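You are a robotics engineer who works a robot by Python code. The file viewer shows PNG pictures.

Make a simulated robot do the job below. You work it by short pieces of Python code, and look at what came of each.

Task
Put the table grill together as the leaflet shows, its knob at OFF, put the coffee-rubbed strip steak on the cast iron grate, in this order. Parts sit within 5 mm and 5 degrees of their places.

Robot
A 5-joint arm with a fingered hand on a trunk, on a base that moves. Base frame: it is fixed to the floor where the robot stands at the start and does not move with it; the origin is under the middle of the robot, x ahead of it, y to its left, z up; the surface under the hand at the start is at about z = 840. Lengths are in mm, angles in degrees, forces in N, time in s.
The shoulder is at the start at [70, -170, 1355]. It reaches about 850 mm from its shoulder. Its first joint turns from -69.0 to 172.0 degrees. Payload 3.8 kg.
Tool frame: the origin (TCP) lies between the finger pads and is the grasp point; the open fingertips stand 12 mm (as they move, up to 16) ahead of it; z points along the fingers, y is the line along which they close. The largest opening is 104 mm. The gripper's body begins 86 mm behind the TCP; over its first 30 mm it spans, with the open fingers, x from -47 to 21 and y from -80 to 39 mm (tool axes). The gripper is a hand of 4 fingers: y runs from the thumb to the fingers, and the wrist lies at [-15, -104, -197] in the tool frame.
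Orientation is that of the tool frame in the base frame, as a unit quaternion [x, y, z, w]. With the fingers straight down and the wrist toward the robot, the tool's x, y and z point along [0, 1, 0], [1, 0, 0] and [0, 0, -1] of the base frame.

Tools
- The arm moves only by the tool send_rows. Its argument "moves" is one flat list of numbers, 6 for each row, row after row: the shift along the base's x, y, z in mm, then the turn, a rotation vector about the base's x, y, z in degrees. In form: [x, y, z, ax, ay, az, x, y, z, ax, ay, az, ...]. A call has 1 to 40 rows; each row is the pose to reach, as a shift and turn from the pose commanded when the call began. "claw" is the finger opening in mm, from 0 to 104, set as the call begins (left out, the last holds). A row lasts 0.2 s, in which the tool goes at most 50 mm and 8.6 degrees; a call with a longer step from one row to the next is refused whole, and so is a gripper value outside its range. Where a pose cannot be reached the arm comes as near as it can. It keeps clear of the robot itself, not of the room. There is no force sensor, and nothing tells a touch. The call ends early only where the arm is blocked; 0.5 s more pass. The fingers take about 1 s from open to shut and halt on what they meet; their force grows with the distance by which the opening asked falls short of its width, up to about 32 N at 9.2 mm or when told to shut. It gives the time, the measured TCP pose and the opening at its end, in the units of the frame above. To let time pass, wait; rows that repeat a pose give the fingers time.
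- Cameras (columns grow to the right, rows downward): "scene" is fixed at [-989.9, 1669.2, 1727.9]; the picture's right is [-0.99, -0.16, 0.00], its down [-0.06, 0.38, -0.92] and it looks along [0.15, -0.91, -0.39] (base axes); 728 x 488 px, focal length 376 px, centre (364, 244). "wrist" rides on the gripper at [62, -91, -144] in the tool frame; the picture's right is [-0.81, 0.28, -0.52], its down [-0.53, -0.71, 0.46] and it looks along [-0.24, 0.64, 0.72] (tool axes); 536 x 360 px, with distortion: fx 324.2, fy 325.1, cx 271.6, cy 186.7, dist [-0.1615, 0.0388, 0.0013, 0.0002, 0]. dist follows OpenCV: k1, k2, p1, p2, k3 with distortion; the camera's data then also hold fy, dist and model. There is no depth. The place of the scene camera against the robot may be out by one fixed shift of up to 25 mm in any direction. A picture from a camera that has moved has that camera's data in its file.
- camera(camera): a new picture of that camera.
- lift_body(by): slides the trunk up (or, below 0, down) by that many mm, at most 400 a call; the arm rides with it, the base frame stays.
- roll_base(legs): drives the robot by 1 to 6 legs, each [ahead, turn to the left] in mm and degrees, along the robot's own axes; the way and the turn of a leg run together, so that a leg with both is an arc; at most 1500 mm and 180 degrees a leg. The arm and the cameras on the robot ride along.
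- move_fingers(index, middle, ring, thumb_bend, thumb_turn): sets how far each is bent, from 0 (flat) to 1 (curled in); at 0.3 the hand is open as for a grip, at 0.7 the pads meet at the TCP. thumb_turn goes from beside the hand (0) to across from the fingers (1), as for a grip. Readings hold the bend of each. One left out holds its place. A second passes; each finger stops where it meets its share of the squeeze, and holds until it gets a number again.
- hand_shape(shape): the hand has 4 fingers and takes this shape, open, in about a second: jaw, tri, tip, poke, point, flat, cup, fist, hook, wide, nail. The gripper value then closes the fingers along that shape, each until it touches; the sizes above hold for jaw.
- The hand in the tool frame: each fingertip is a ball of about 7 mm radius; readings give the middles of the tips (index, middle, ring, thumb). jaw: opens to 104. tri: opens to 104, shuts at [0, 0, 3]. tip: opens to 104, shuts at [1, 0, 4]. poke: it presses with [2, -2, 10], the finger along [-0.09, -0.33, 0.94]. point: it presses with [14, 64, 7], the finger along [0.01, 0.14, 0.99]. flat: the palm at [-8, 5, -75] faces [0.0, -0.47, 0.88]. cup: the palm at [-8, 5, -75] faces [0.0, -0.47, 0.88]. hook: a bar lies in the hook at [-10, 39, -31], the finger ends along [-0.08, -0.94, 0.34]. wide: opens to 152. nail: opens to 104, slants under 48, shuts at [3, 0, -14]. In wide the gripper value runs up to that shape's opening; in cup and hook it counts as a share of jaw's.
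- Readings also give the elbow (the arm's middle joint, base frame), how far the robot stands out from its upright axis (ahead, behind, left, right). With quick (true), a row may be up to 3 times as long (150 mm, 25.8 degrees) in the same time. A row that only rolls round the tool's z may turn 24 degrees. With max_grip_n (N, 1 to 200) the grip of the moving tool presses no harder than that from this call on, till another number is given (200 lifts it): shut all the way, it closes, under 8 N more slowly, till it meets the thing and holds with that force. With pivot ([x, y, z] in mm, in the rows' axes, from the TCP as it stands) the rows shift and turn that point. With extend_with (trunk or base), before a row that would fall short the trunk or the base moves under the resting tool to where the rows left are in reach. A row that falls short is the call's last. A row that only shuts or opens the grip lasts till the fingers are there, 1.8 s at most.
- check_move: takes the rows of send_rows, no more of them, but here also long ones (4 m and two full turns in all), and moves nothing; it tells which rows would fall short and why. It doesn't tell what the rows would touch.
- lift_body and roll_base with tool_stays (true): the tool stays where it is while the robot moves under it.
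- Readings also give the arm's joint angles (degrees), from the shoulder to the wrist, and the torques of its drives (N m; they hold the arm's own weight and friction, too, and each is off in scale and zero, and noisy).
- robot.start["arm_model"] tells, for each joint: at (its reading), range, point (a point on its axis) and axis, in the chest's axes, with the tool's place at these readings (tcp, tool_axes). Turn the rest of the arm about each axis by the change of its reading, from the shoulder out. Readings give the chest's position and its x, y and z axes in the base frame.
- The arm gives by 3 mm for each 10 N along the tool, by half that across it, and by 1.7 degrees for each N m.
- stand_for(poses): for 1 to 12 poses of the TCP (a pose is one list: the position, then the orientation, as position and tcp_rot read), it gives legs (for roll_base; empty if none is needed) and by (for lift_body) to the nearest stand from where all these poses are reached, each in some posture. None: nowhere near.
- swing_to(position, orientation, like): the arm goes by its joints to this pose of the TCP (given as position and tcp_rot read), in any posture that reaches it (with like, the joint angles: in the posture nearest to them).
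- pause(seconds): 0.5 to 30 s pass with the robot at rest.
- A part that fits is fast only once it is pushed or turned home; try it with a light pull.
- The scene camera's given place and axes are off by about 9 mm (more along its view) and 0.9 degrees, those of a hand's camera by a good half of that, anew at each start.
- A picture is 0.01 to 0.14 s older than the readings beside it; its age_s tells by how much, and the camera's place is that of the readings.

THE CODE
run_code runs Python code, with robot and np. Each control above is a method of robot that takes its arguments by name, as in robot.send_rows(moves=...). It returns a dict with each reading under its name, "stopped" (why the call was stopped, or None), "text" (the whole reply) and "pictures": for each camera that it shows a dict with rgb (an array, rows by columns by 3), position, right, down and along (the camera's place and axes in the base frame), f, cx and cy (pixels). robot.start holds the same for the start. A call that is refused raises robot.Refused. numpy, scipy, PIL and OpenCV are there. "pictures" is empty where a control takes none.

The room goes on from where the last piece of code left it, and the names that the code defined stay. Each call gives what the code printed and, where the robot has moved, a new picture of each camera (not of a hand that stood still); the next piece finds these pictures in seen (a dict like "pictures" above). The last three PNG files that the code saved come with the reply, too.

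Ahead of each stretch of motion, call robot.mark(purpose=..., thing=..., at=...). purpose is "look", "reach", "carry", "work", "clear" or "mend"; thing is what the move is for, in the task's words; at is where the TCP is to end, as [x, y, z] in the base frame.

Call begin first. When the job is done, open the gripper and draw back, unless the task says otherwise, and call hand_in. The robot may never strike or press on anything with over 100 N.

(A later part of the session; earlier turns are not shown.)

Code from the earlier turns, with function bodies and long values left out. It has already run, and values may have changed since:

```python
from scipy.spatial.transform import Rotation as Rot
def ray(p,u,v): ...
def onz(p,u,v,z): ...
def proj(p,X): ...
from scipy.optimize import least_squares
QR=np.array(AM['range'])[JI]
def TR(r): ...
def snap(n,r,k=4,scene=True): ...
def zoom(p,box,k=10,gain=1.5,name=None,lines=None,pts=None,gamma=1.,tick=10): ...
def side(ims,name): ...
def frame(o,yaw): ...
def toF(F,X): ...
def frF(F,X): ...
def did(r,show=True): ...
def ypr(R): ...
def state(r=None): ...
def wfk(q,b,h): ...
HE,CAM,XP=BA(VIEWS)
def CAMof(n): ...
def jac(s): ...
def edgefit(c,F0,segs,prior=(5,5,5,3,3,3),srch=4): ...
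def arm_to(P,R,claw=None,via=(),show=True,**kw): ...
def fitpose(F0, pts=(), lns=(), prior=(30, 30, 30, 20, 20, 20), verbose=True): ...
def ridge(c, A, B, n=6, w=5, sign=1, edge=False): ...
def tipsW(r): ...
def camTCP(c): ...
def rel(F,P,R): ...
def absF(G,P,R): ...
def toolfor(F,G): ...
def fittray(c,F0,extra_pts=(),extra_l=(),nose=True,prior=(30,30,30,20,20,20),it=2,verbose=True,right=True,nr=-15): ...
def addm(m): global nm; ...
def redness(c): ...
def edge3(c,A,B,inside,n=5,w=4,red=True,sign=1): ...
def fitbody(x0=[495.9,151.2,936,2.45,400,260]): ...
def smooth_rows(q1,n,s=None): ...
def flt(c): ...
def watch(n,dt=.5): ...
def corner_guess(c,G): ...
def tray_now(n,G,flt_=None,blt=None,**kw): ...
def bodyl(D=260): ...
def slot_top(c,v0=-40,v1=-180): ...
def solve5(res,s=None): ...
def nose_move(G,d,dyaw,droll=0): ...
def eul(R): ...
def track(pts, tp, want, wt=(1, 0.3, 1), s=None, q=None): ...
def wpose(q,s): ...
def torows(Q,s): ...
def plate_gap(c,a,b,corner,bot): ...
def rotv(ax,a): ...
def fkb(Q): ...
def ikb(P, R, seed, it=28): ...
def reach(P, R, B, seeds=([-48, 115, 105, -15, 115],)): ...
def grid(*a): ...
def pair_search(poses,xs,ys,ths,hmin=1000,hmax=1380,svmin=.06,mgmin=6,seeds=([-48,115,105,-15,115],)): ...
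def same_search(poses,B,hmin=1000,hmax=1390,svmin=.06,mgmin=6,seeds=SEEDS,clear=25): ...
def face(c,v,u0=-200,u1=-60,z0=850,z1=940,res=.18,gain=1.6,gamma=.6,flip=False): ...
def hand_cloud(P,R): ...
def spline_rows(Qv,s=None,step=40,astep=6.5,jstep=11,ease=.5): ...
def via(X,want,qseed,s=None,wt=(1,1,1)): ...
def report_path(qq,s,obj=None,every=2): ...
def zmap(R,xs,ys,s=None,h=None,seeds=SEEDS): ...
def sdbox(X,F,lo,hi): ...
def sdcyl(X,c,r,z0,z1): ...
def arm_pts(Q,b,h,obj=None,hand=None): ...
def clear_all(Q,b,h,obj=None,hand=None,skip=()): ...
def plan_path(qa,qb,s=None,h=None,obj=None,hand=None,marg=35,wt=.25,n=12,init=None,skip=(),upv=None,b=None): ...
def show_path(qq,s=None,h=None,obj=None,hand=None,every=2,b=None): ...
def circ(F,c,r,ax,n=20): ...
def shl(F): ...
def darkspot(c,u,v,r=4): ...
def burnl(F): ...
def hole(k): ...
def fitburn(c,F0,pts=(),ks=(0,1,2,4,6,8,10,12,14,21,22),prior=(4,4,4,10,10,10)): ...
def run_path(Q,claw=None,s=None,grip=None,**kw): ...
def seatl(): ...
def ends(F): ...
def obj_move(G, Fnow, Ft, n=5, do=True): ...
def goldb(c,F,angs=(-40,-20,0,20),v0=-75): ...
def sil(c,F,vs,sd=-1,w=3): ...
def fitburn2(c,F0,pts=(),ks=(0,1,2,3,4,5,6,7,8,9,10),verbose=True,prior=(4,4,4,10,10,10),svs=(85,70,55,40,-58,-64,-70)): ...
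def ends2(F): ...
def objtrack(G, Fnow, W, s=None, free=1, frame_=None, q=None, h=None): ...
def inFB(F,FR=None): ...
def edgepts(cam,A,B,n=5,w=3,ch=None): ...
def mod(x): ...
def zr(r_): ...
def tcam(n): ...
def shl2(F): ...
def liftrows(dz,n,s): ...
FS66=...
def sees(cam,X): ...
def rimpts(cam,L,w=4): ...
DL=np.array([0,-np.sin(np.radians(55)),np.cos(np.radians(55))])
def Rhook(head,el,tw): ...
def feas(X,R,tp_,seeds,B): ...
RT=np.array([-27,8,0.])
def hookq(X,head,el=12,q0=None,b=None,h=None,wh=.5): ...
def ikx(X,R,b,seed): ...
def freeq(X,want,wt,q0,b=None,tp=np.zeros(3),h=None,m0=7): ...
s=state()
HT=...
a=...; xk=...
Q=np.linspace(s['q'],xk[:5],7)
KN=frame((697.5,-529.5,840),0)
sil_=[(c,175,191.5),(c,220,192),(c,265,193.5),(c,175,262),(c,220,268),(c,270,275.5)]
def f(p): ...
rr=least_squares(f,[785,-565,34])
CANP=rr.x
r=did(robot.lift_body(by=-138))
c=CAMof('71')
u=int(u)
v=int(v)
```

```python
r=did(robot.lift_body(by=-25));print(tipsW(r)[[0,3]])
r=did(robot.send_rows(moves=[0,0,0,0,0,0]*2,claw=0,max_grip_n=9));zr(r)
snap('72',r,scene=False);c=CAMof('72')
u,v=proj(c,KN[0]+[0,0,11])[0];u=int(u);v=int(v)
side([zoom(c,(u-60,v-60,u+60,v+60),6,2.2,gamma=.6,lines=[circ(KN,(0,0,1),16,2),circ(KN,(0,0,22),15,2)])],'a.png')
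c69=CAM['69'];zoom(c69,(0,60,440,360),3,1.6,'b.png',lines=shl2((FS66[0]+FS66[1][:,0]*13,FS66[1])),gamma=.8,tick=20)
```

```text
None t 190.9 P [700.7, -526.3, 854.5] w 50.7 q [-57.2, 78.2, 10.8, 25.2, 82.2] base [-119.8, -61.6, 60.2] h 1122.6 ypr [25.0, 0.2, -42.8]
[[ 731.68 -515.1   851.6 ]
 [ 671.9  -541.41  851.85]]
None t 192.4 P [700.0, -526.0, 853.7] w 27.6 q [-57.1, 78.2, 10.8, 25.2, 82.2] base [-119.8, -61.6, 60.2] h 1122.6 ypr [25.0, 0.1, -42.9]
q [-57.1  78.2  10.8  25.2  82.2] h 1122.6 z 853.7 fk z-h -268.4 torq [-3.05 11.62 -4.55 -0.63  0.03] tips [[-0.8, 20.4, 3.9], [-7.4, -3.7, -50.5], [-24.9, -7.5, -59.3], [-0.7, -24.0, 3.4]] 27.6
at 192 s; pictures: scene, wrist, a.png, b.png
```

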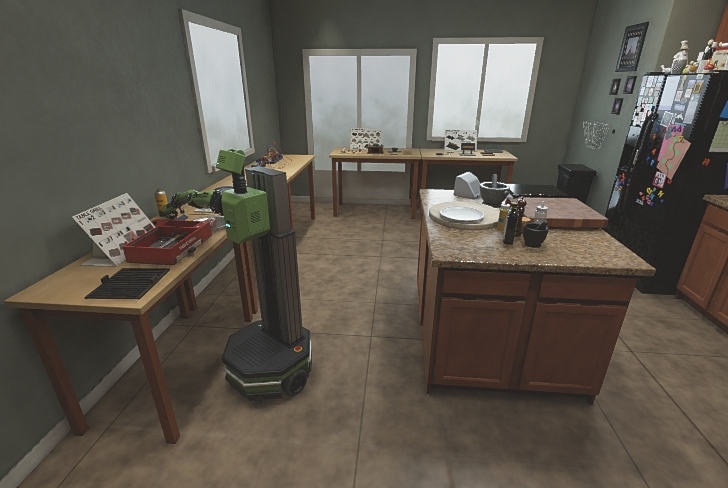

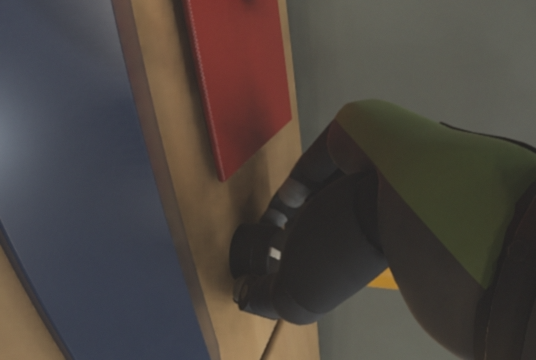

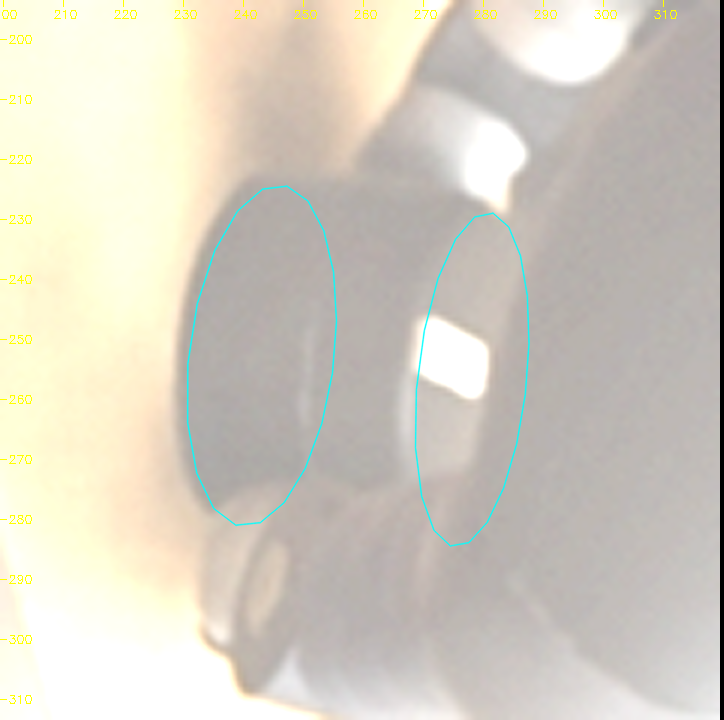

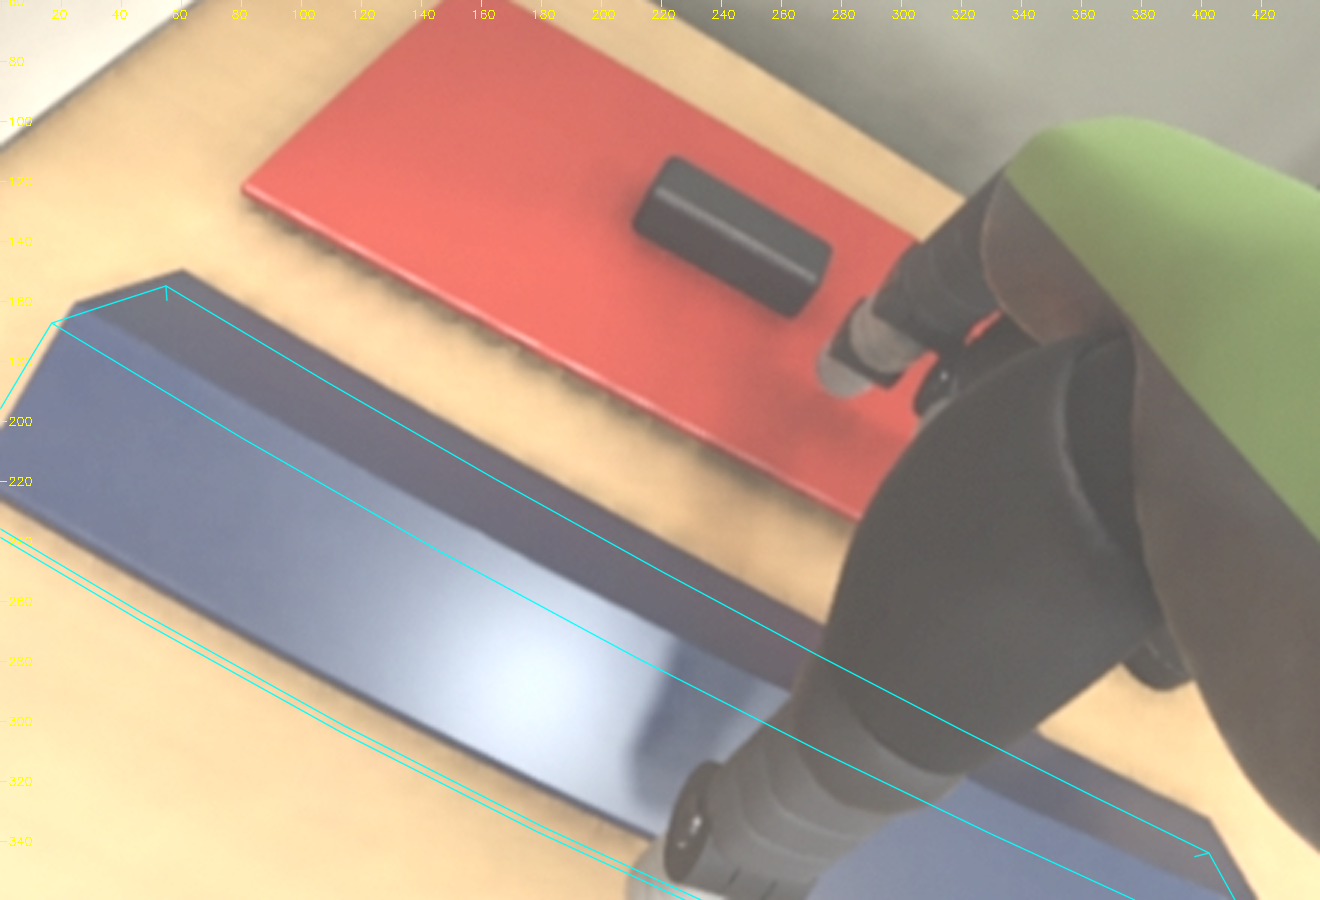

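```python
FS69=fitpose((FS66[0]+FS66[1][:,0]*20,FS66[1]),[(c69,(0,138.1,24.6),24.8,160.3,.7),(c69,(28.7,138.1,5.1),60.3,149.3,.7),(c69,(28.7,-138.1,5.1),403,332,.7)],[(c69,(-28.7,138,0),(-28.7,-138,0),0,225.5,.7),(c69,(-28.7,138,0),(-28.7,-138,0),210,336,.7)],prior=(5,5,1,.1,.1,3))
s=state();tpk=np.array([-.7,-1.8,3.6]);XK=frF(FS69,(-66,-99,0));XK[2]=853;print(XK)
xp,e,a=freeq(XK-s['dP']*0,[20,0,-30],[.03,1,.3],[-35,57,10,25,62,1340],s['b'],tp=tpk,m0=8);print(xp,e,a)
Hk=xp[5]+30
Q=np.linspace(s['q'],xp[:5],7);show_path(Q,s,h=Hk,hand=HT,every=1)
```

```text
pose [ 615.32 -417.3   840.45] ypr [3.6, -0.0, -0.0] res [ 0.05  0.04  0.48 -0.6  -0.18 -0.32 -0.44 -0.55] sd [0.29 0.36 0.48 0.1  0.1  0.14]
[ 555.63 -520.23  853.  ]
[ -31.72   54.74   10.     21.09   62.03 1366.36] [0. 0. 0.] [18.0, -0.0, -30.0]
0 [-57.1  78.2  10.8  25.2  82.2] [ 699.9  -526.3  1127.95] [ 24.9    0.18 -42.89] {'can': 95, 'wall': 99}
1 [-52.87  74.29  10.67  24.52  78.84] [ 676.39 -542.37 1095.63] [ 23.21   0.71 -41.27] {'can': 73, 'wall': 122}
2 [-48.64  70.38  10.53  23.83  75.48] [ 652.27 -551.99 1058.88] [ 21.68   0.98 -39.41] {'can': 70, 'wall': 146}
3 [-44.41  66.47  10.4   23.15  72.12] [ 627.93 -554.62 1018.55] [ 20.35   1.01 -37.33] {'table': 140, 'can': 78}
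4 [-40.18  62.56  10.27  22.46  68.75] [ 603.7  -549.88  975.58] [ 19.27   0.84 -35.06] {'table': 97, 'can': 99}
5 [-35.95  58.65  10.13  21.78  65.39] [ 579.85 -537.5   930.97] [ 18.47   0.48 -32.6 ] {'table': 52, 'can': 124}
6 [-31.72  54.74  10.    21.09  62.03] [ 556.6  -517.39  885.77] [ 18.    -0.01 -29.98] {'table': 7}
at 192 s; pictures: none, as the robot has not moved
```

```python
robot.mark(purpose='mend',thing='knob as a prop for the heat shield',at=[556,-518,856])
r=did(robot.lift_body(by=float(round(Hk-s['h']))))
r=run_path(Q[[0,3,6]]);zr(r)
snap('73',r,scene=False);c=CAMof('73');P_,R_=TR(r);print(P_+R_@tpk)
zoom(c,(0,0,536,360),2.5,1.5,'a.png',lines=shl2(FS69)+[circ(frame((*XK[:2],840),0),(0,0,0),16,2)],gamma=.8,tick=20)
```

```text
None t 196.1 P [700.1, -526.6, 1126.0] w 27.5 q [-57.3, 78.3, 10.9, 25.2, 82.5] base [-119.8, -61.6, 60.2] h 1395.5 ypr [24.8, 0.1, -42.8]
None t 198.5 P [556.5, -518.6, 885.2] w 26.0 q [-32.5, 54.9, 11.0, 20.2, 62.5] base [-119.8, -61.6, 60.2] h 1396.2 ypr [17.7, -0.2, -30.2]
10 rows; joint miss [-0.78  0.16  1.   -0.89  0.47] tips [[0.0, 19.8, 4.1], [-8.3, -2.5, -59.5], [-25.6, -3.8, -65.8], [1.2, -23.7, 3.1]]
q [-32.5  54.9  11.   20.2  62.5] h 1396.2 z 885.2 fk z-h -510.0 torq [-6.13 14.89 -2.26 -0.27  0.08] tips [[0.0, 19.8, 4.1], [-8.3, -2.5, -59.5], [-25.6, -3.8, -65.8], [1.2, -23.7, 3.1]] 26.0
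[ 555.51 -521.45  882.45]
at 198 s; pictures: scene, wrist, a.png
```

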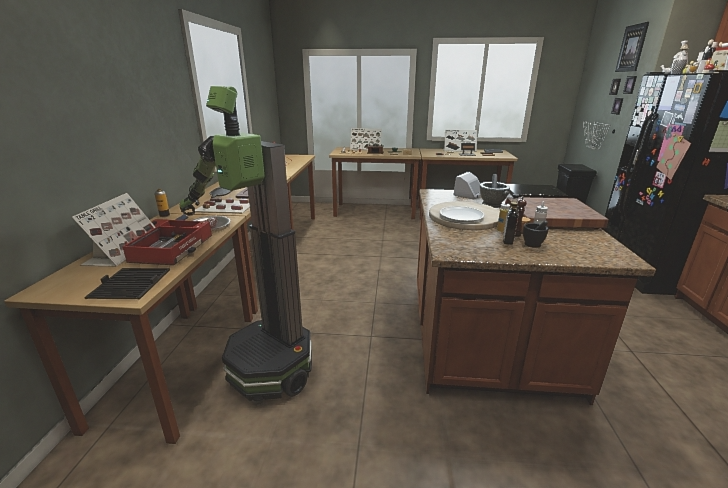

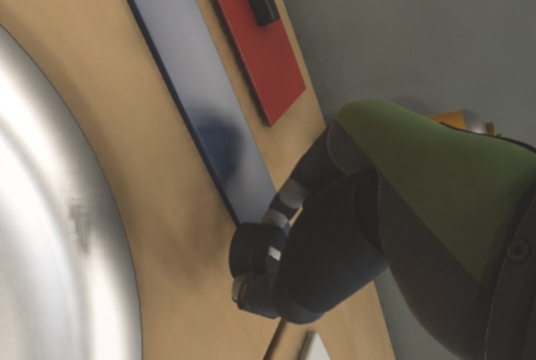

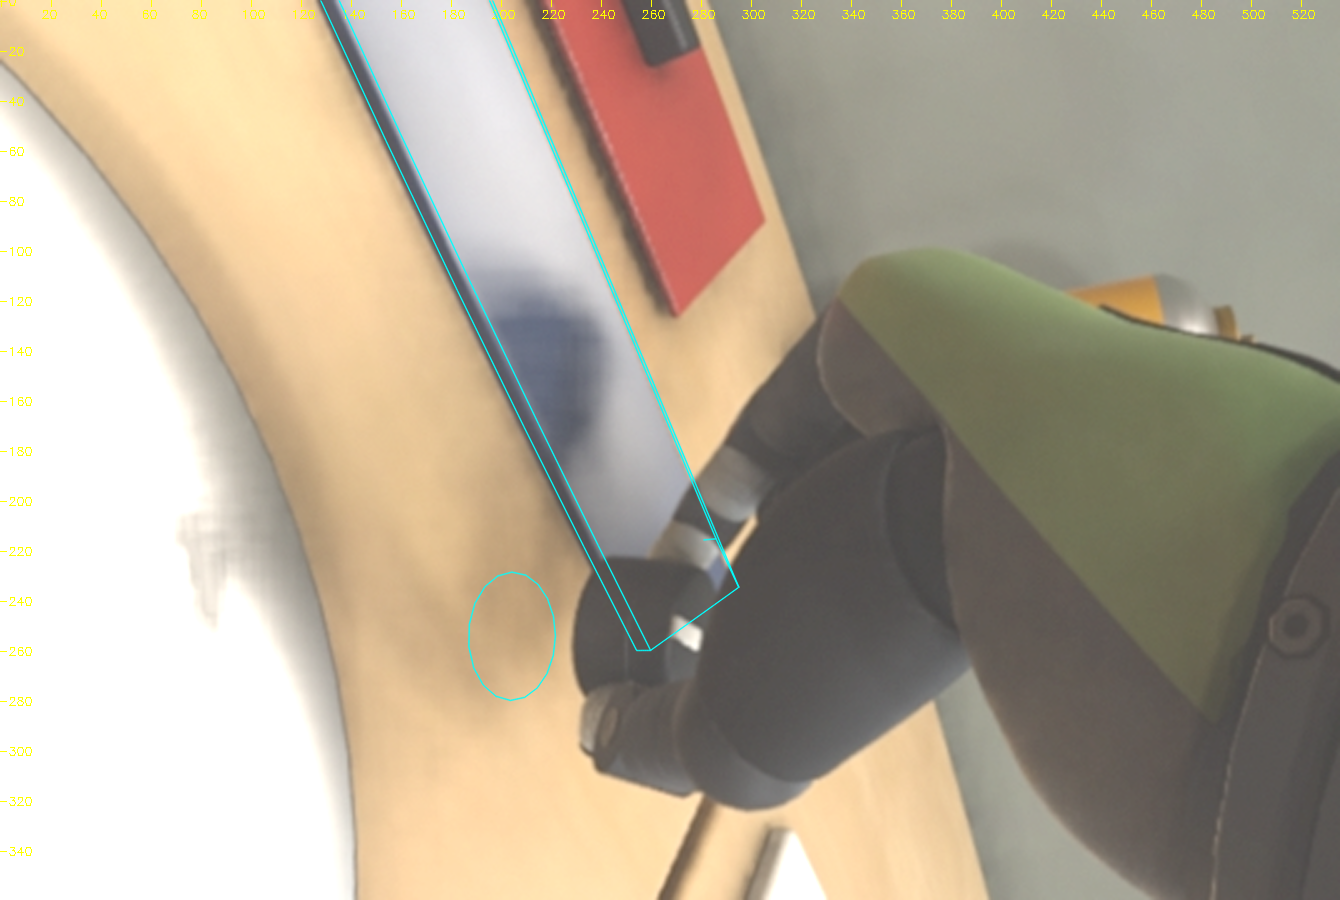

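```python
r=did(robot.lift_body(by=-29.5));P_,R_=TR(r);print(P_+R_@tpk)
r=did(robot.send_rows(moves=[0,0,0,0,0,0]*2,claw=41))
r=did(robot.lift_body(by=32))
snap('74',r,scene=False);c=CAMof('74')
KN2=frame((555.5,-521.5,840.5),0);u,v=proj(c,KN2[0]+[0,0,11])[0];u=int(u);v=int(v)
side([zoom(c,(u-70,v-70,u+70,v+70),6,2.2,gamma=.6,lines=[circ(KN2,(0,0,0),16.2,2),circ(KN2,(0,0,22),15.2,2)]+shl2(FS69))],'a.png')
```

```text
None t 199.5 P [557.8, -519.0, 856.3] w 26.7 q [-32.7, 54.9, 11.3, 20.1, 62.7] base [-119.8, -61.6, 60.2] h 1366.4 ypr [17.7, -0.3, -30.3]
[ 556.81 -521.86  853.55]
None t 200.9 P [557.2, -518.3, 856.7] w 41.2 q [-32.7, 54.9, 11.2, 20.1, 62.7] base [-119.8, -61.6, 60.2] h 1366.3 ypr [17.7, -0.2, -30.2]
None t 202.0 P [556.6, -517.3, 885.3] w 41.2 q [-32.6, 54.8, 11.1, 20.2, 62.6] base [-119.8, -61.6, 60.2] h 1398.4 ypr [17.8, -0.5, -30.0]
at 202 s; pictures: scene, wrist, a.png
```

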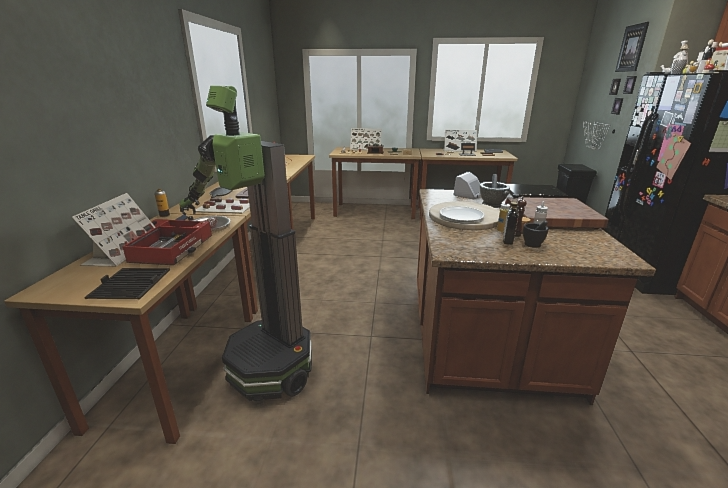

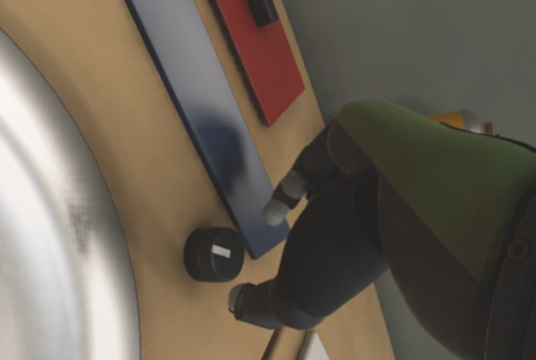

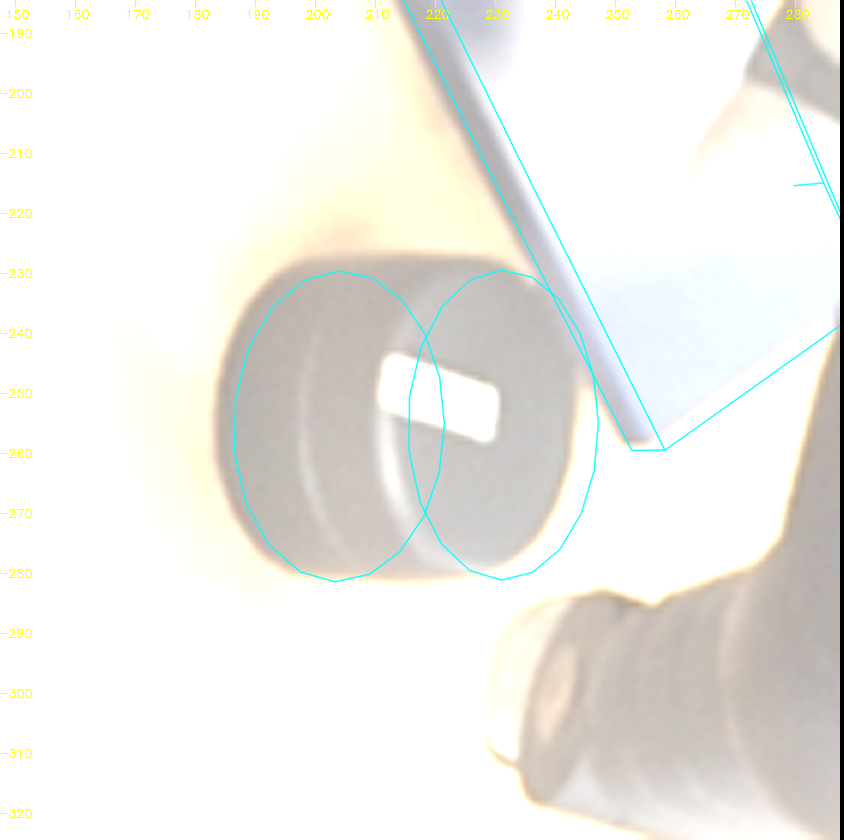

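```python
KN2=frame((554,-518.5,840.5),0)
s=state();b=s['b'];EL=frF(FS69,(0,138,0));ax0=FS69[1][:,1]
ax1=EL-KN2[0];ax1[2]=0;print('knob station',np.linalg.norm(ax1));ax1/=np.linalg.norm(ax1);hd0,hd1=[np.degrees(np.arctan2(a[1],a[0])) for a in(ax0,ax1)];print(hd0,hd1)
def hk(X,head,h,q0,el=12,wh=.25,we=.8):
    def f(q):
        p,m=wfk(q,b,h);d=m@DL;mg=np.minimum(q-QR[:,0],QR[:,1]-q)
        return np.r_[(p+m@RT-X)*5,(np.degrees(np.arctan2(d[1],d[0]))-head)*wh,(np.degrees(np.arcsin(-d[2]))-el)*we,(eul(m)[2]-40)*.03,np.maximum(0,5-mg)*2]
    rr=least_squares(f,q0,bounds=(QR[:,0]+1,QR[:,1]-1));p,m=wfk(rr.x,b,h);d=m@DL
    return rr.x,(p+m@RT-X).round(1),round(np.degrees(np.arctan2(d[1],d[0])),1),round(np.degrees(np.arcsin(-d[2])),1),ypr(m)
def pt(hd,st,z): return np.r_[EL[:2]-st*np.array([np.cos(np.radians(hd)),np.sin(np.radians(hd))]),z]
for hh in (1190,1215,1240,1265):
    print('h',hh);q=[-57,68,15,25,-155]
    for X,hd,dh in ((pt(hd0,289,849),hd0,0),(pt(hd0,267,849),hd0,0),(pt(hd0,267,874),hd0,25),(pt((hd0+hd1)/2,267,874),(hd0+hd1)/2,25),(pt(hd1,267,874),hd1,25),(pt(hd1,267,856),hd1,7),(pt(hd1,292,856),hd1,7)):
        o=hk(X,hd,hh+dh,q);q=o[0];print('   ',X,*o)
```

```text
knob station 244.67343817271788
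93.58279047463111 77.56270263425927
h 1190
    [ 624.76 -568.    849.  ] [ -52.67   66.51    6.97   27.92 -156.61] [-0.  0.  0.] 81.1 13.2 [-73.5, -11.1, 46.7]
    [ 623.38 -546.05  849.  ] [ -54.01   67.6     6.98   34.47 -159.75] [-0.  0.  0.] 88.6 12.5 [-67.6, -13.3, 43.4]
    [ 623.38 -546.05  874.  ] [ -54.01   67.6     6.98   34.47 -159.75] [-0.  0.  0.] 88.6 12.5 [-67.6, -13.3, 43.4]
    [ 586.08 -545.77  874.  ] [ -61.04   67.46    7.26   44.82 -159.59] [ 0. -0. -0.] 95.4 10.5 [-64.6, -18.4, 35.8]
    [ 549.19 -540.3   874.  ] [ -62.9    66.26    4.93   55.63 -164.46] [ 0.1 -0.  -0.1] 103.0 7.2 [-59.6, -23.3, 31.2]
    [ 549.19 -540.3   856.  ] [ -62.9    66.26    4.93   55.63 -164.46] [ 0.1 -0.  -0.1] 103.0 7.2 [-59.6, -23.3, 31.2]
    [ 543.81 -564.72  856.  ] [ -63.32   64.91    4.52   51.86 -160.45] [ 0.1 -0.  -0.1] 96.4 8.7 [-65.6, -21.5, 32.2]
h 1215
    [ 624.76 -568.    849.  ] [ -46.29   64.3     6.99   21.95 -160.57] [-0.  0.  0.] 77.7 13.4 [-75.7, -9.6, 49.5]
    [ 623.38 -546.05  849.  ] [ -47.91   65.26    6.99   29.33 -163.76] [-0.  0.  0.] 85.9 12.8 [-69.0, -11.8, 46.1]
    [ 623.38 -546.05  874.  ] [ -47.91   65.26    6.99   29.33 -163.76] [-0.  0.  0.] 85.9 12.8 [-69.0, -11.8, 46.1]
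    [ 586.08 -545.77  874.  ] [ -61.04   66.54   12.45   37.72 -158.24] [ 0. -0. -0.] 92.5 11.0 [-67.2, -17.7, 36.4]
    [ 549.19 -540.3   874.  ] [ -61.1    64.88    8.16   50.16 -165.23] [ 0. -0. -0.] 101.3 7.7 [-60.6, -22.5, 32.5]
    [ 549.19 -540.3   856.  ] [ -61.1    64.88    8.16   50.16 -165.23] [ 0. -0. -0.] 101.3 7.7 [-60.6, -22.5, 32.5]
    [ 543.81 -564.72  856.  ] [ -61.07   63.49    7.37   46.46 -161.57] [ 0. -0. -0.] 94.8 9.1 [-66.4, -20.6, 33.7]
h 1240
    [ 624.76 -568.    849.  ] [ -41.09   62.31    8.34   13.72 -162.6 ] [-0.  0.  0.] 72.4 13.7 [-79.9, -8.0, 51.9]
    [ 623.38 -546.05  849.  ] [ -42.     63.01    7.     23.16 -166.9 ] [-0.  0.  0.] 81.8 13.1 [-72.0, -10.3, 48.6]
    [ 623.38 -546.05  874.  ] [ -42.     63.01    7.     23.16 -166.9 ] [-0.  0.  0.] 81.8 13.1 [-72.0, -10.3, 48.6]
    [ 586.08 -545.77  874.  ] [ -61.02   65.59   18.17   29.13 -156.02] [ 0. -0. -0.] 88.4 11.6 [-70.7, -16.6, 37.6]
    [ 549.19 -540.3   874.  ] [ -61.13   63.95   13.3    42.97 -163.66] [ 0. -0. -0.] 98.2 8.4 [-63.5, -21.6, 32.8]
    [ 549.19 -540.3   856.  ] [ -61.13   63.95   13.3    42.97 -163.66] [ 0. -0. -0.] 98.2 8.4 [-63.5, -21.6, 32.8]
    [ 543.81 -564.72  856.  ] [ -61.09   62.58   12.62   39.09 -159.92] [ 0. -0. -0.] 91.6 9.7 [-69.3, -19.8, 34.2]
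h 1265
    [ 624.76 -568.    849.  ] [ -34.98   60.24   10.45    1.09 -163.63] [-0.1  0.1  0. ] 63.4 14.0 [-87.5, -5.8, 55.3]
    [ 623.38 -546.05  849.  ] [ -38.47   61.16    9.72   13.99 -167.01] [-0.  0.  0.] 75.7 13.4 [-77.2, -9.0, 50.5]
    [ 623.38 -546.05  874.  ] [ -38.47   61.16    9.72   13.99 -167.01] [-0.  0.  0.] 75.7 13.4 [-77.2, -9.0, 50.5]
    [ 586.08 -545.77  874.  ] [ -54.14   62.67   17.37   23.82 -160.46] [-0.  0.  0.] 85.6 12.0 [-71.8, -14.8, 41.1]
    [ 549.19 -540.3   874.  ] [ -61.15   63.     18.86   34.47 -161.23] [ 0. -0. -0.] 93.9 9.3 [-67.4, -20.4, 33.6]
    [ 549.19 -540.3   856.  ] [ -61.15   63.     18.86   34.47 -161.23] [ 0. -0. -0.] 93.9 9.3 [-67.4, -20.4, 33.6]
    [ 543.81 -564.72  856.  ] [ -61.08   61.64   18.4    30.2  -157.36] [ 0. -0. -0.] 87.1 10.6 [-73.2, -18.5, 35.4]
at 202 s; pictures: none, as the robot has not moved
```

```python
HH=1225
o=hk(pt(hd0,291,848.5),hd0,HH,[-45,64,8,20,-160]);print(o);qh0=o[0]
Q=np.linspace(s['q'],qh0,9);Q[:,:4]=s['q'][:4]+(qh0[:4]-s['q'][:4])*np.array([0,.3,.55,.72,.85,.93,.98,1,1])[:,None]
show_path(Q,s,hand=HT,every=1)
rows,qq=spline_rows(Q[1:],s,jstep=14,astep=8);print(len(rows))
```

```text
(array([ -43.44,   63.31,    7.07,   18.15, -161.66]), array([-0.,  0.,  0.]), np.float64(74.9), np.float64(13.5), [-77.9, -8.7, 51.0])
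0 [-32.6  54.8  11.1  20.2  62.6] [ 555.91 -520.19  887.34] [ 17.78  -0.37 -30.11] {'table': 9}
1 [-35.85  57.35   9.89  19.58  34.57] [ 569.1  -568.28  933.63] [ 34.52 -16.69 -49.59] {'table': 49, 'can': 142}
2 [-38.56  59.48   8.89  19.07   6.53] [ 587.1  -599.86  981.01] [ 46.6  -37.95 -64.33] {'table': 79, 'can': 139}
3 [-40.41  60.93   8.2   18.72 -21.5 ] [ 606.12 -612.58 1018.94] [ 56.18 -61.04 -75.52] {'table': 97, 'can': 134}
4 [-41.81  62.03   7.68  18.46 -49.53] [ 624.42 -611.95 1047.7 ] [ 65.95 -84.87 -83.66] {'table': 119, 'can': 123}
5 [-42.68  62.71   7.36  18.29 -77.57] [ 638.4  -601.31 1062.66] [-109.2   -71.61   84.08] {'table': 136, 'can': 112}
6 [ -43.22   63.14    7.15   18.19 -105.6 ] [ 646.33 -586.43 1065.72] [-100.42  -48.83   74.84] {'table': 149, 'can': 103}
7 [ -43.44   63.31    7.07   18.15 -133.63] [ 646.86 -571.87 1058.09] [-90.42 -27.55  64.08] {'can': 97}
8 [ -43.44   63.31    7.07   18.15 -161.66] [ 640.49 -561.76 1043.85] [-77.87  -8.65  50.96] {'can': 96}
32
at 202 s; pictures: none, as the robot has not moved
```

```python
robot.mark(purpose='mend',thing='heat shield',at=[640,-545,871])
r=run_path(Q,jstep=14,astep=8)
r=did(robot.move_fingers(index=1,middle=1,ring=.7,thumb_bend=.3,thumb_turn=.3));r=did(robot.pause(seconds=.5));zr(r);print(r['bend'],tipsW(r))
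snap('75',r);c=CAMof('75')
zoom(c,(0,0,536,360),2.5,1.5,'a.png',lines=shl2(FS69),pts=tipsW(r),gamma=.8,tick=20)
```

```text
CHECK: would fall short: row 24, 25, 26, 27, 28, 29, 30, 31, 32 (row 24: the arm is stretched; short by 6.0 mm and 347.0 degrees; another posture of the arm reaches the last pose; with extend_with the robot looks for a place from which the rows are in reach)
Traceback (most recent call last):
  File "code169", line 2, in <module>
    r=run_path(Q,jstep=14,astep=8)
  File "code83", line 5, in run_path
    if not t.startswith('every row'): print('CHECK:',t);raise RuntimeError(t)
                                                        ^^^^^^^^^^^^^^^^^^^^^
RuntimeError: would fall short: row 24, 25, 26, 27, 28, 29, 30, 31, 32 (row 24: the arm is stretched; short by 6.0 mm and 347.0 degrees; another posture of the arm reaches the last pose; with extend_with the robot looks for a place from which the rows are in reach)
at 202 s; pictures: scene, wrist
```

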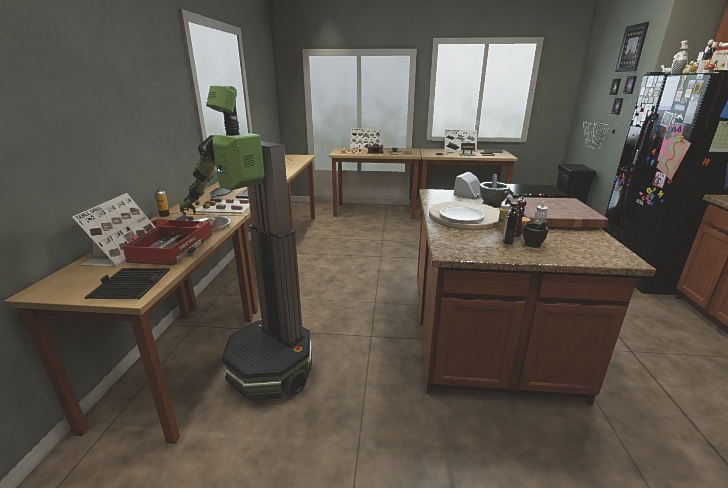

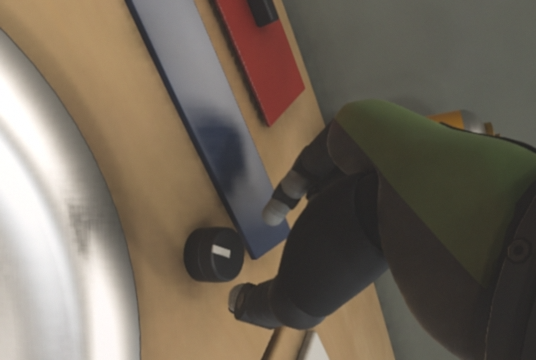

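```python
def torows(Q,s):
    rows=[];prev=np.zeros(3)
    for q in Q:
        p,m=wfk(q,s['b'],s['h']);w=np.degrees(Rot.from_matrix(m@s['m'].T).as_rotvec());n=np.linalg.norm(w)
        if n>1:
            w2=w*(1-360/n)
            if np.linalg.norm(w2-prev)<np.linalg.norm(w-prev): w=w2
        prev=w;rows.append(np.r_[p-s['p'],w])
    return np.array(rows)
rows,qq=spline_rows(Q[1:],s,jstep=14,astep=7.6);print(len(rows),np.linalg.norm(np.diff(rows[:,3:],axis=0),axis=1).max())
r=run_path(Q,jstep=14,astep=7.6)
r=did(robot.move_fingers(index=1,middle=1,ring=.7,thumb_bend=.3,thumb_turn=.3));r=did(robot.pause(seconds=.5));zr(r);print(r['bend'],tipsW(r))
snap('75',r);c=CAMof('75')
zoom(c,(0,0,536,360),2.5,1.5,'a.png',lines=shl2(FS69),pts=tipsW(r),gamma=.8,tick=20)
```

```text
34 7.496593381286571
None t 209.1 P [642.4, -560.3, 1043.9] w 41.2 q [-44.3, 63.6, 7.9, 17.5, -161.0] base [-119.8, -61.6, 60.2] h 1398.0 ypr [-78.0, -8.3, 51.0]
34 rows; joint miss [-0.86  0.29  0.83 -0.65  0.66] tips [[0.4, 28.6, 3.1], [-8.2, -4.0, -46.9], [-25.7, -6.6, -55.7], [0.9, -28.4, 2.5]]
None t 210.4 P [642.0, -560.7, 1043.5] w 50.5 q [-44.2, 63.6, 7.8, 17.5, -160.9] base [-119.8, -61.6, 60.2] h 1398.0 ypr [-78.2, -8.5, 51.0]
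None t 210.9 P [641.9, -560.7, 1043.5] w 47.7 q [-44.2, 63.6, 7.8, 17.5, -160.9] base [-119.8, -61.6, 60.2] h 1398.0 ypr [-78.2, -8.5, 51.0]
q [ -44.2   63.6    7.8   17.5 -160.9] h 1398.0 z 1043.5 fk z-h -352.4 torq [-6.35 14.22 -3.78 -0.55  0.01] tips [[5.8, 0.2, -3.3], [-9.4, -6.9, -58.6], [-26.6, -5.4, -42.8], [20.8, -61.4, 0.6]] 47.7
[0.74, 1.0, 0.87, 0.3, 0.85] [[ 643.21 -561.63 1049.98]
 [ 591.05 -568.86 1073.8 ]
 [ 592.06 -566.64 1050.52]
 [ 643.21 -500.78 1068.21]]
at 211 s; pictures: scene, wrist, a.png
```

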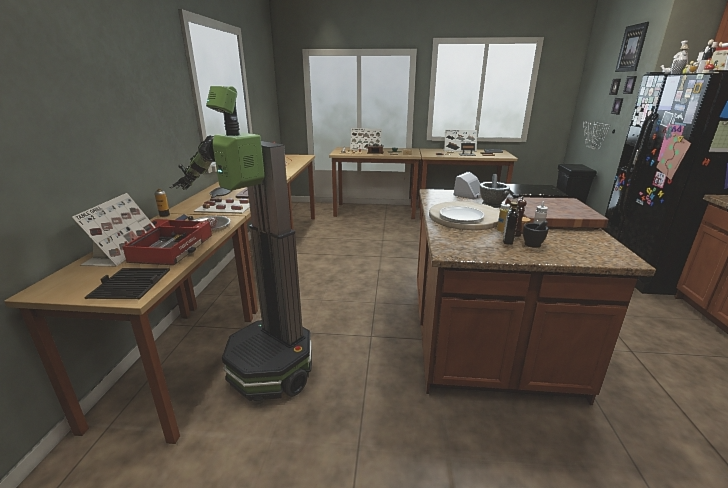

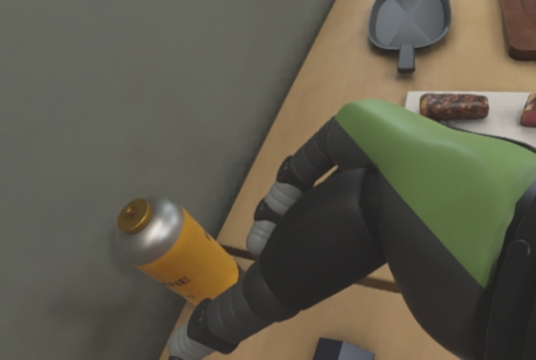

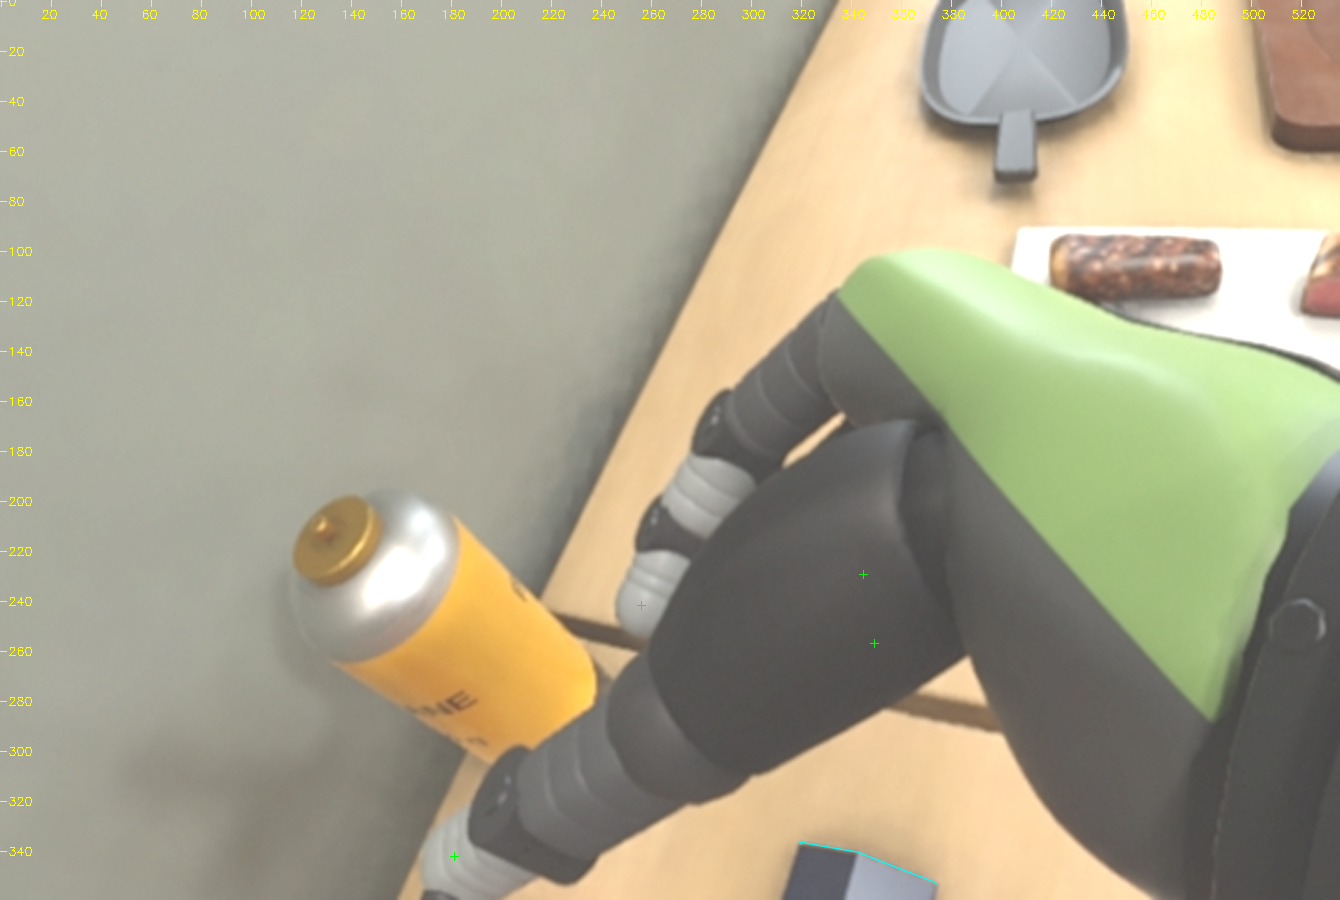

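```python
r=did(robot.lift_body(by=-138));zr(r);print(r['bend'])
r=did(robot.pause(seconds=.5));zr(r);print(r['bend'],toF(FS69,tipsW(r)))
snap('76',r);c=CAMof('76')
zoom(c,(0,0,536,360),2.5,1.5,'a.png',lines=shl2(FS69),pts=tipsW(r),gamma=.8,tick=20)
```

```text
None t 213.0 P [641.8, -560.3, 905.8] w 46.5 q [-44.4, 63.6, 8.0, 17.4, -160.8] base [-119.8, -61.6, 60.2] h 1259.5 ypr [-78.1, -8.4, 51.0]
q [ -44.4   63.6    8.    17.4 -160.8] h 1259.5 z 905.8 fk z-h -352.8 torq [-6.04 13.69 -4.18 -0.45 -0.03] tips [[4.4, -16.8, -20.1], [-9.4, -6.9, -58.6], [-25.2, -7.4, -31.8], [47.2, -59.2, -6.8]] 46.5
[0.83, 1.0, 0.83, 0.33, 0.69]
None t 213.5 P [642.1, -559.7, 905.9] w 50.4 q [-44.3, 63.6, 7.9, 17.4, -160.9] base [-119.8, -61.6, 60.2] h 1259.5 ypr [-78.2, -8.5, 51.0]
q [ -44.3   63.6    7.9   17.4 -160.9] h 1259.5 z 905.9 fk z-h -352.6 torq [-6.04 13.72 -3.68 -0.56  0.  ] tips [[3.8, -17.6, -23.1], [-9.4, -6.9, -58.6], [-25.9, -7.4, -29.8], [52.3, -59.2, -8.6]] 50.4
[0.84, 1.0, 0.82, 0.29, 0.64] [[   0.3  -131.39   85.33]
 [ -33.45 -148.79   95.7 ]
 [ -22.31 -142.03   65.17]
 [  36.37  -88.87  119.74]]
at 214 s; pictures: scene, wrist, a.png
```

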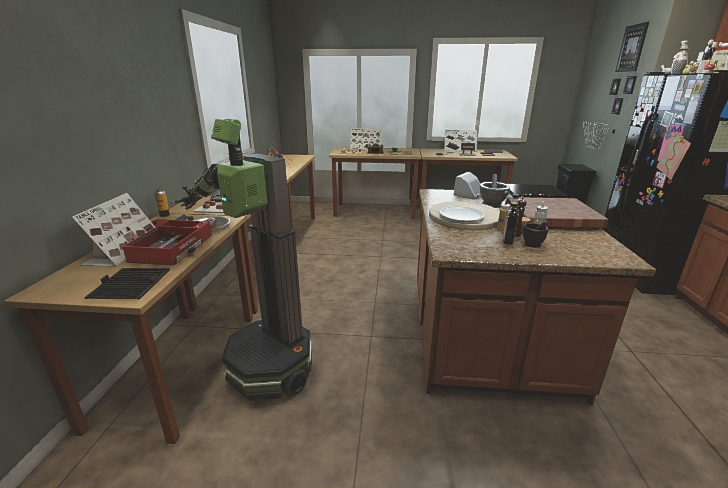

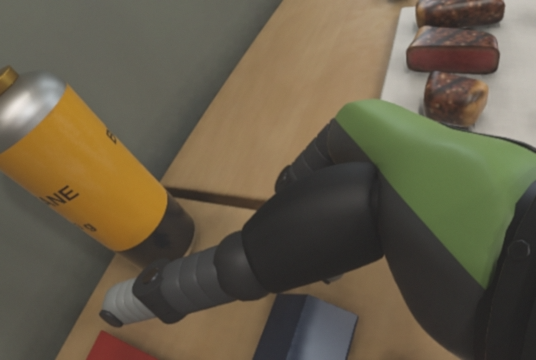

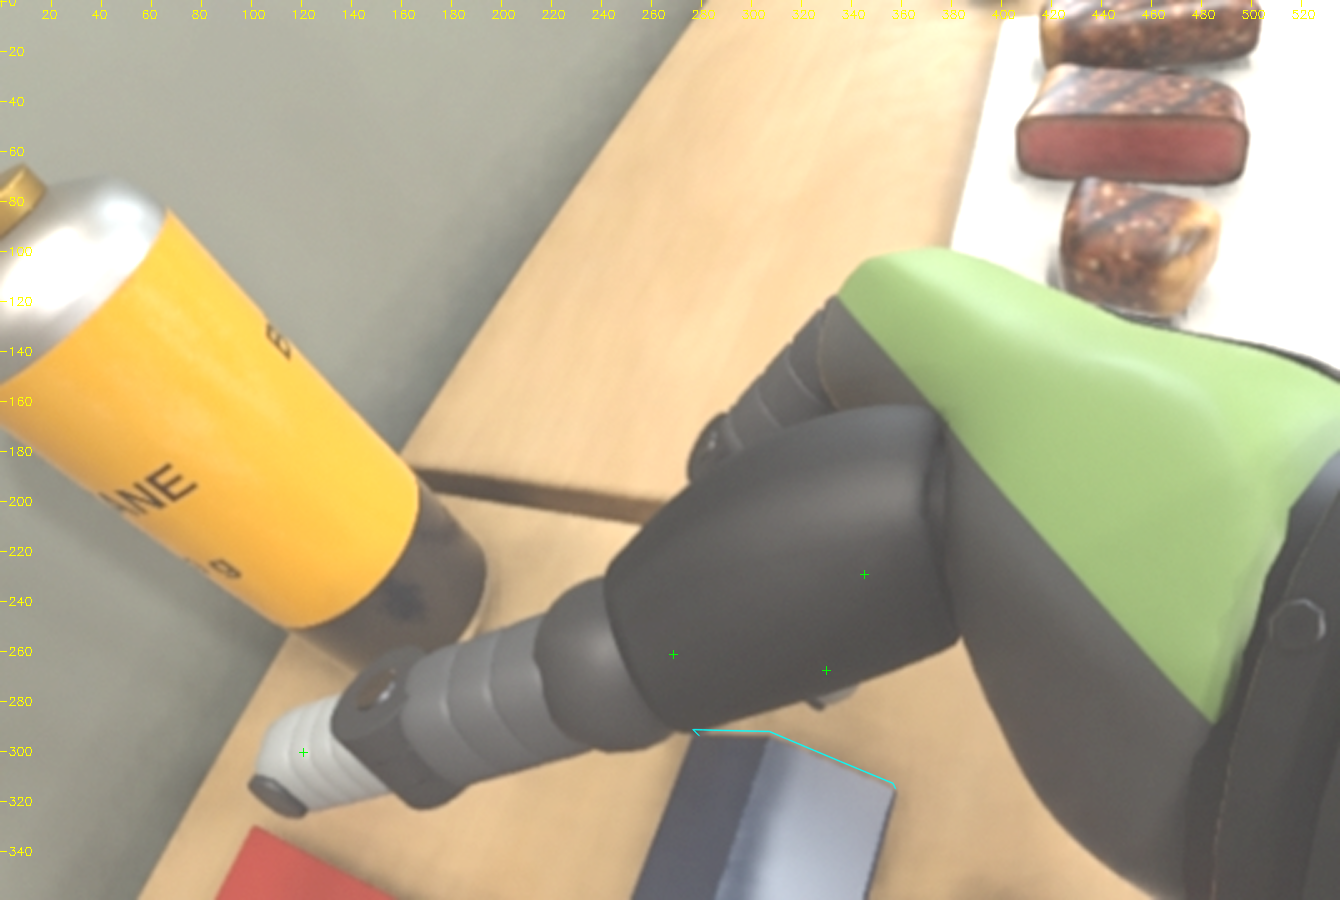

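```python
r=did(robot.send_rows(moves=[0,0,0,0,0,0],max_grip_n=200));print(r['bend'])
r=did(robot.move_fingers(index=1,middle=1,ring=.7,thumb_bend=.3,thumb_turn=.2));zr(r);print(r['bend'])
r=did(robot.pause(seconds=.5));zr(r);print(r['bend'],toF(FS69,tipsW(r)))
snap('77',r,scene=False);c=CAMof('77')
zoom(c,(150,150,400,360),5,1.5,'a.png',lines=shl2(FS69),pts=tipsW(r),gamma=.8,tick=20)
```

```text
None t 214.2 P [642.1, -559.7, 905.6] w 69.8 q [-44.3, 63.6, 7.9, 17.4, -160.9] base [-119.8, -61.6, 60.2] h 1259.5 ypr [-78.2, -8.5, 51.0]
[0.88, 1.0, 0.78, 0.32, 0.39]
None t 215.5 P [642.1, -559.7, 905.6] w 83.9 q [-44.2, 63.6, 7.9, 17.4, -160.9] base [-119.8, -61.6, 60.2] h 1259.5 ypr [-78.2, -8.5, 51.0]
q [ -44.2   63.6    7.9   17.4 -160.9] h 1259.5 z 905.6 fk z-h -352.8 torq [-6.27 14.19 -3.75 -0.56  0.01] tips [[5.3, -10.7, -51.7], [-9.4, -6.9, -58.6], [-28.1, 6.8, -0.1], [98.2, -40.5, -54.3]] 83.9
[0.96, 1.0, 0.7, 0.34, 0.18]
None t 216.0 P [642.1, -559.7, 905.6] w 85.8 q [-44.2, 63.6, 7.9, 17.4, -160.9] base [-119.8, -61.6, 60.2] h 1259.5 ypr [-78.2, -8.5, 51.0]
q [ -44.2   63.6    7.9   17.4 -160.9] h 1259.5 z 905.6 fk z-h -352.8 torq [-6.34 14.08 -3.92 -0.56 -0.02] tips [[5.0, -6.1, -57.8], [-9.4, -6.9, -58.6], [-26.6, 6.4, 0.8], [98.2, -40.5, -54.3]] 85.8
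[1.0, 1.0, 0.7, 0.34, 0.18] [[ -23.52 -149.75  105.85]
 [ -33.45 -148.79   95.4 ]
 [   2.32 -149.28   43.23]
 [  33.85 -117.59  180.39]]
at 216 s; pictures: scene, wrist, a.png
```

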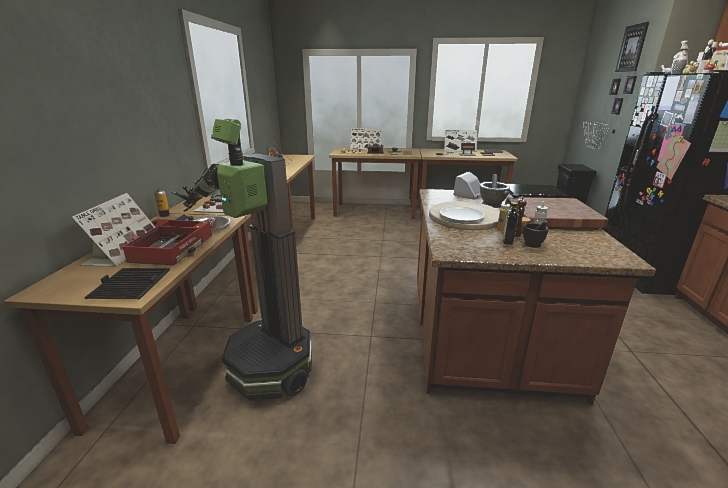

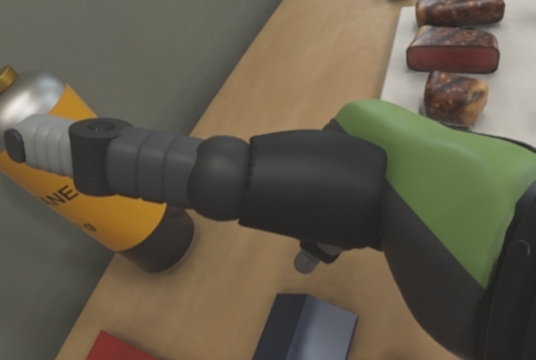

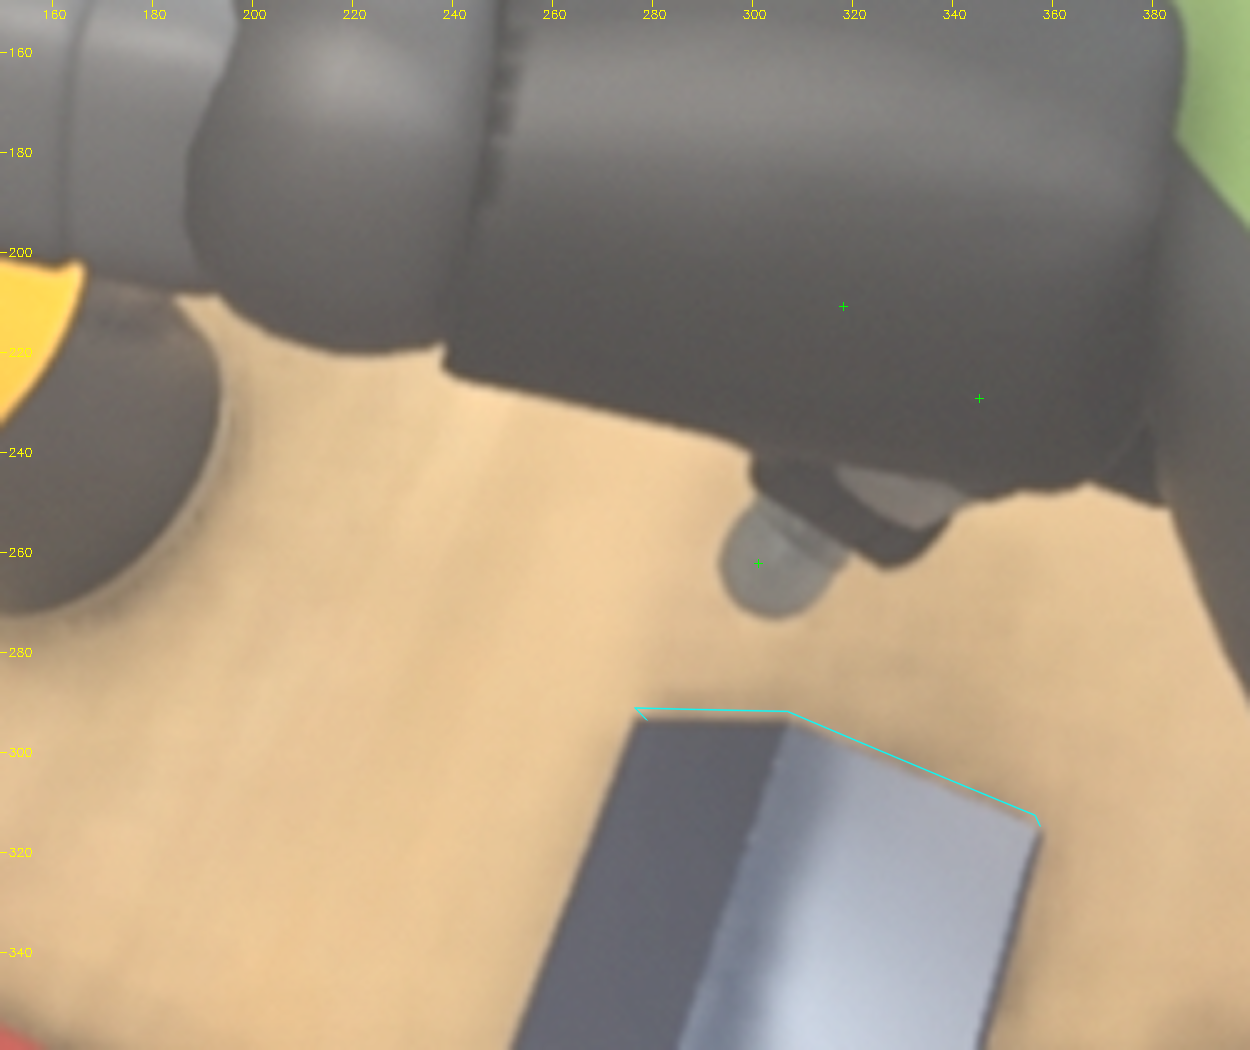

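```python
RT=np.array([-28.2,6.8,0.])
r=did(robot.lift_body(by=-33));zr(r)
snap('78',r,scene=False);c=CAMof('78');P_,R_=camTCP(c);print('ball',toF(FS69,P_+R_@RT))
zoom(c,(240,220,400,360),7,1.5,'a.png',lines=shl2(FS69),pts=[P_+R_@RT,np.r_[(P_+R_@RT)[:2],840.5]],gamma=.8,tick=10)
```

```text
None t 217.1 P [641.5, -560.6, 872.6] w 86.4 q [-44.1, 63.6, 7.8, 17.4, -161.0] base [-119.8, -61.6, 60.2] h 1227.8 ypr [-78.1, -8.4, 51.0]
q [ -44.1   63.6    7.8   17.4 -161. ] h 1227.8 z 872.6 fk z-h -352.5 torq [-5.71 13.74 -3.55 -0.64 -0.05] tips [[4.6, -4.9, -58.1], [-9.4, -6.9, -58.6], [-26.6, 6.4, 0.8], [98.2, -40.5, -54.3]] 86.4
ball [   0.07 -150.84    8.96]
at 217 s; pictures: scene, wrist, a.png
```

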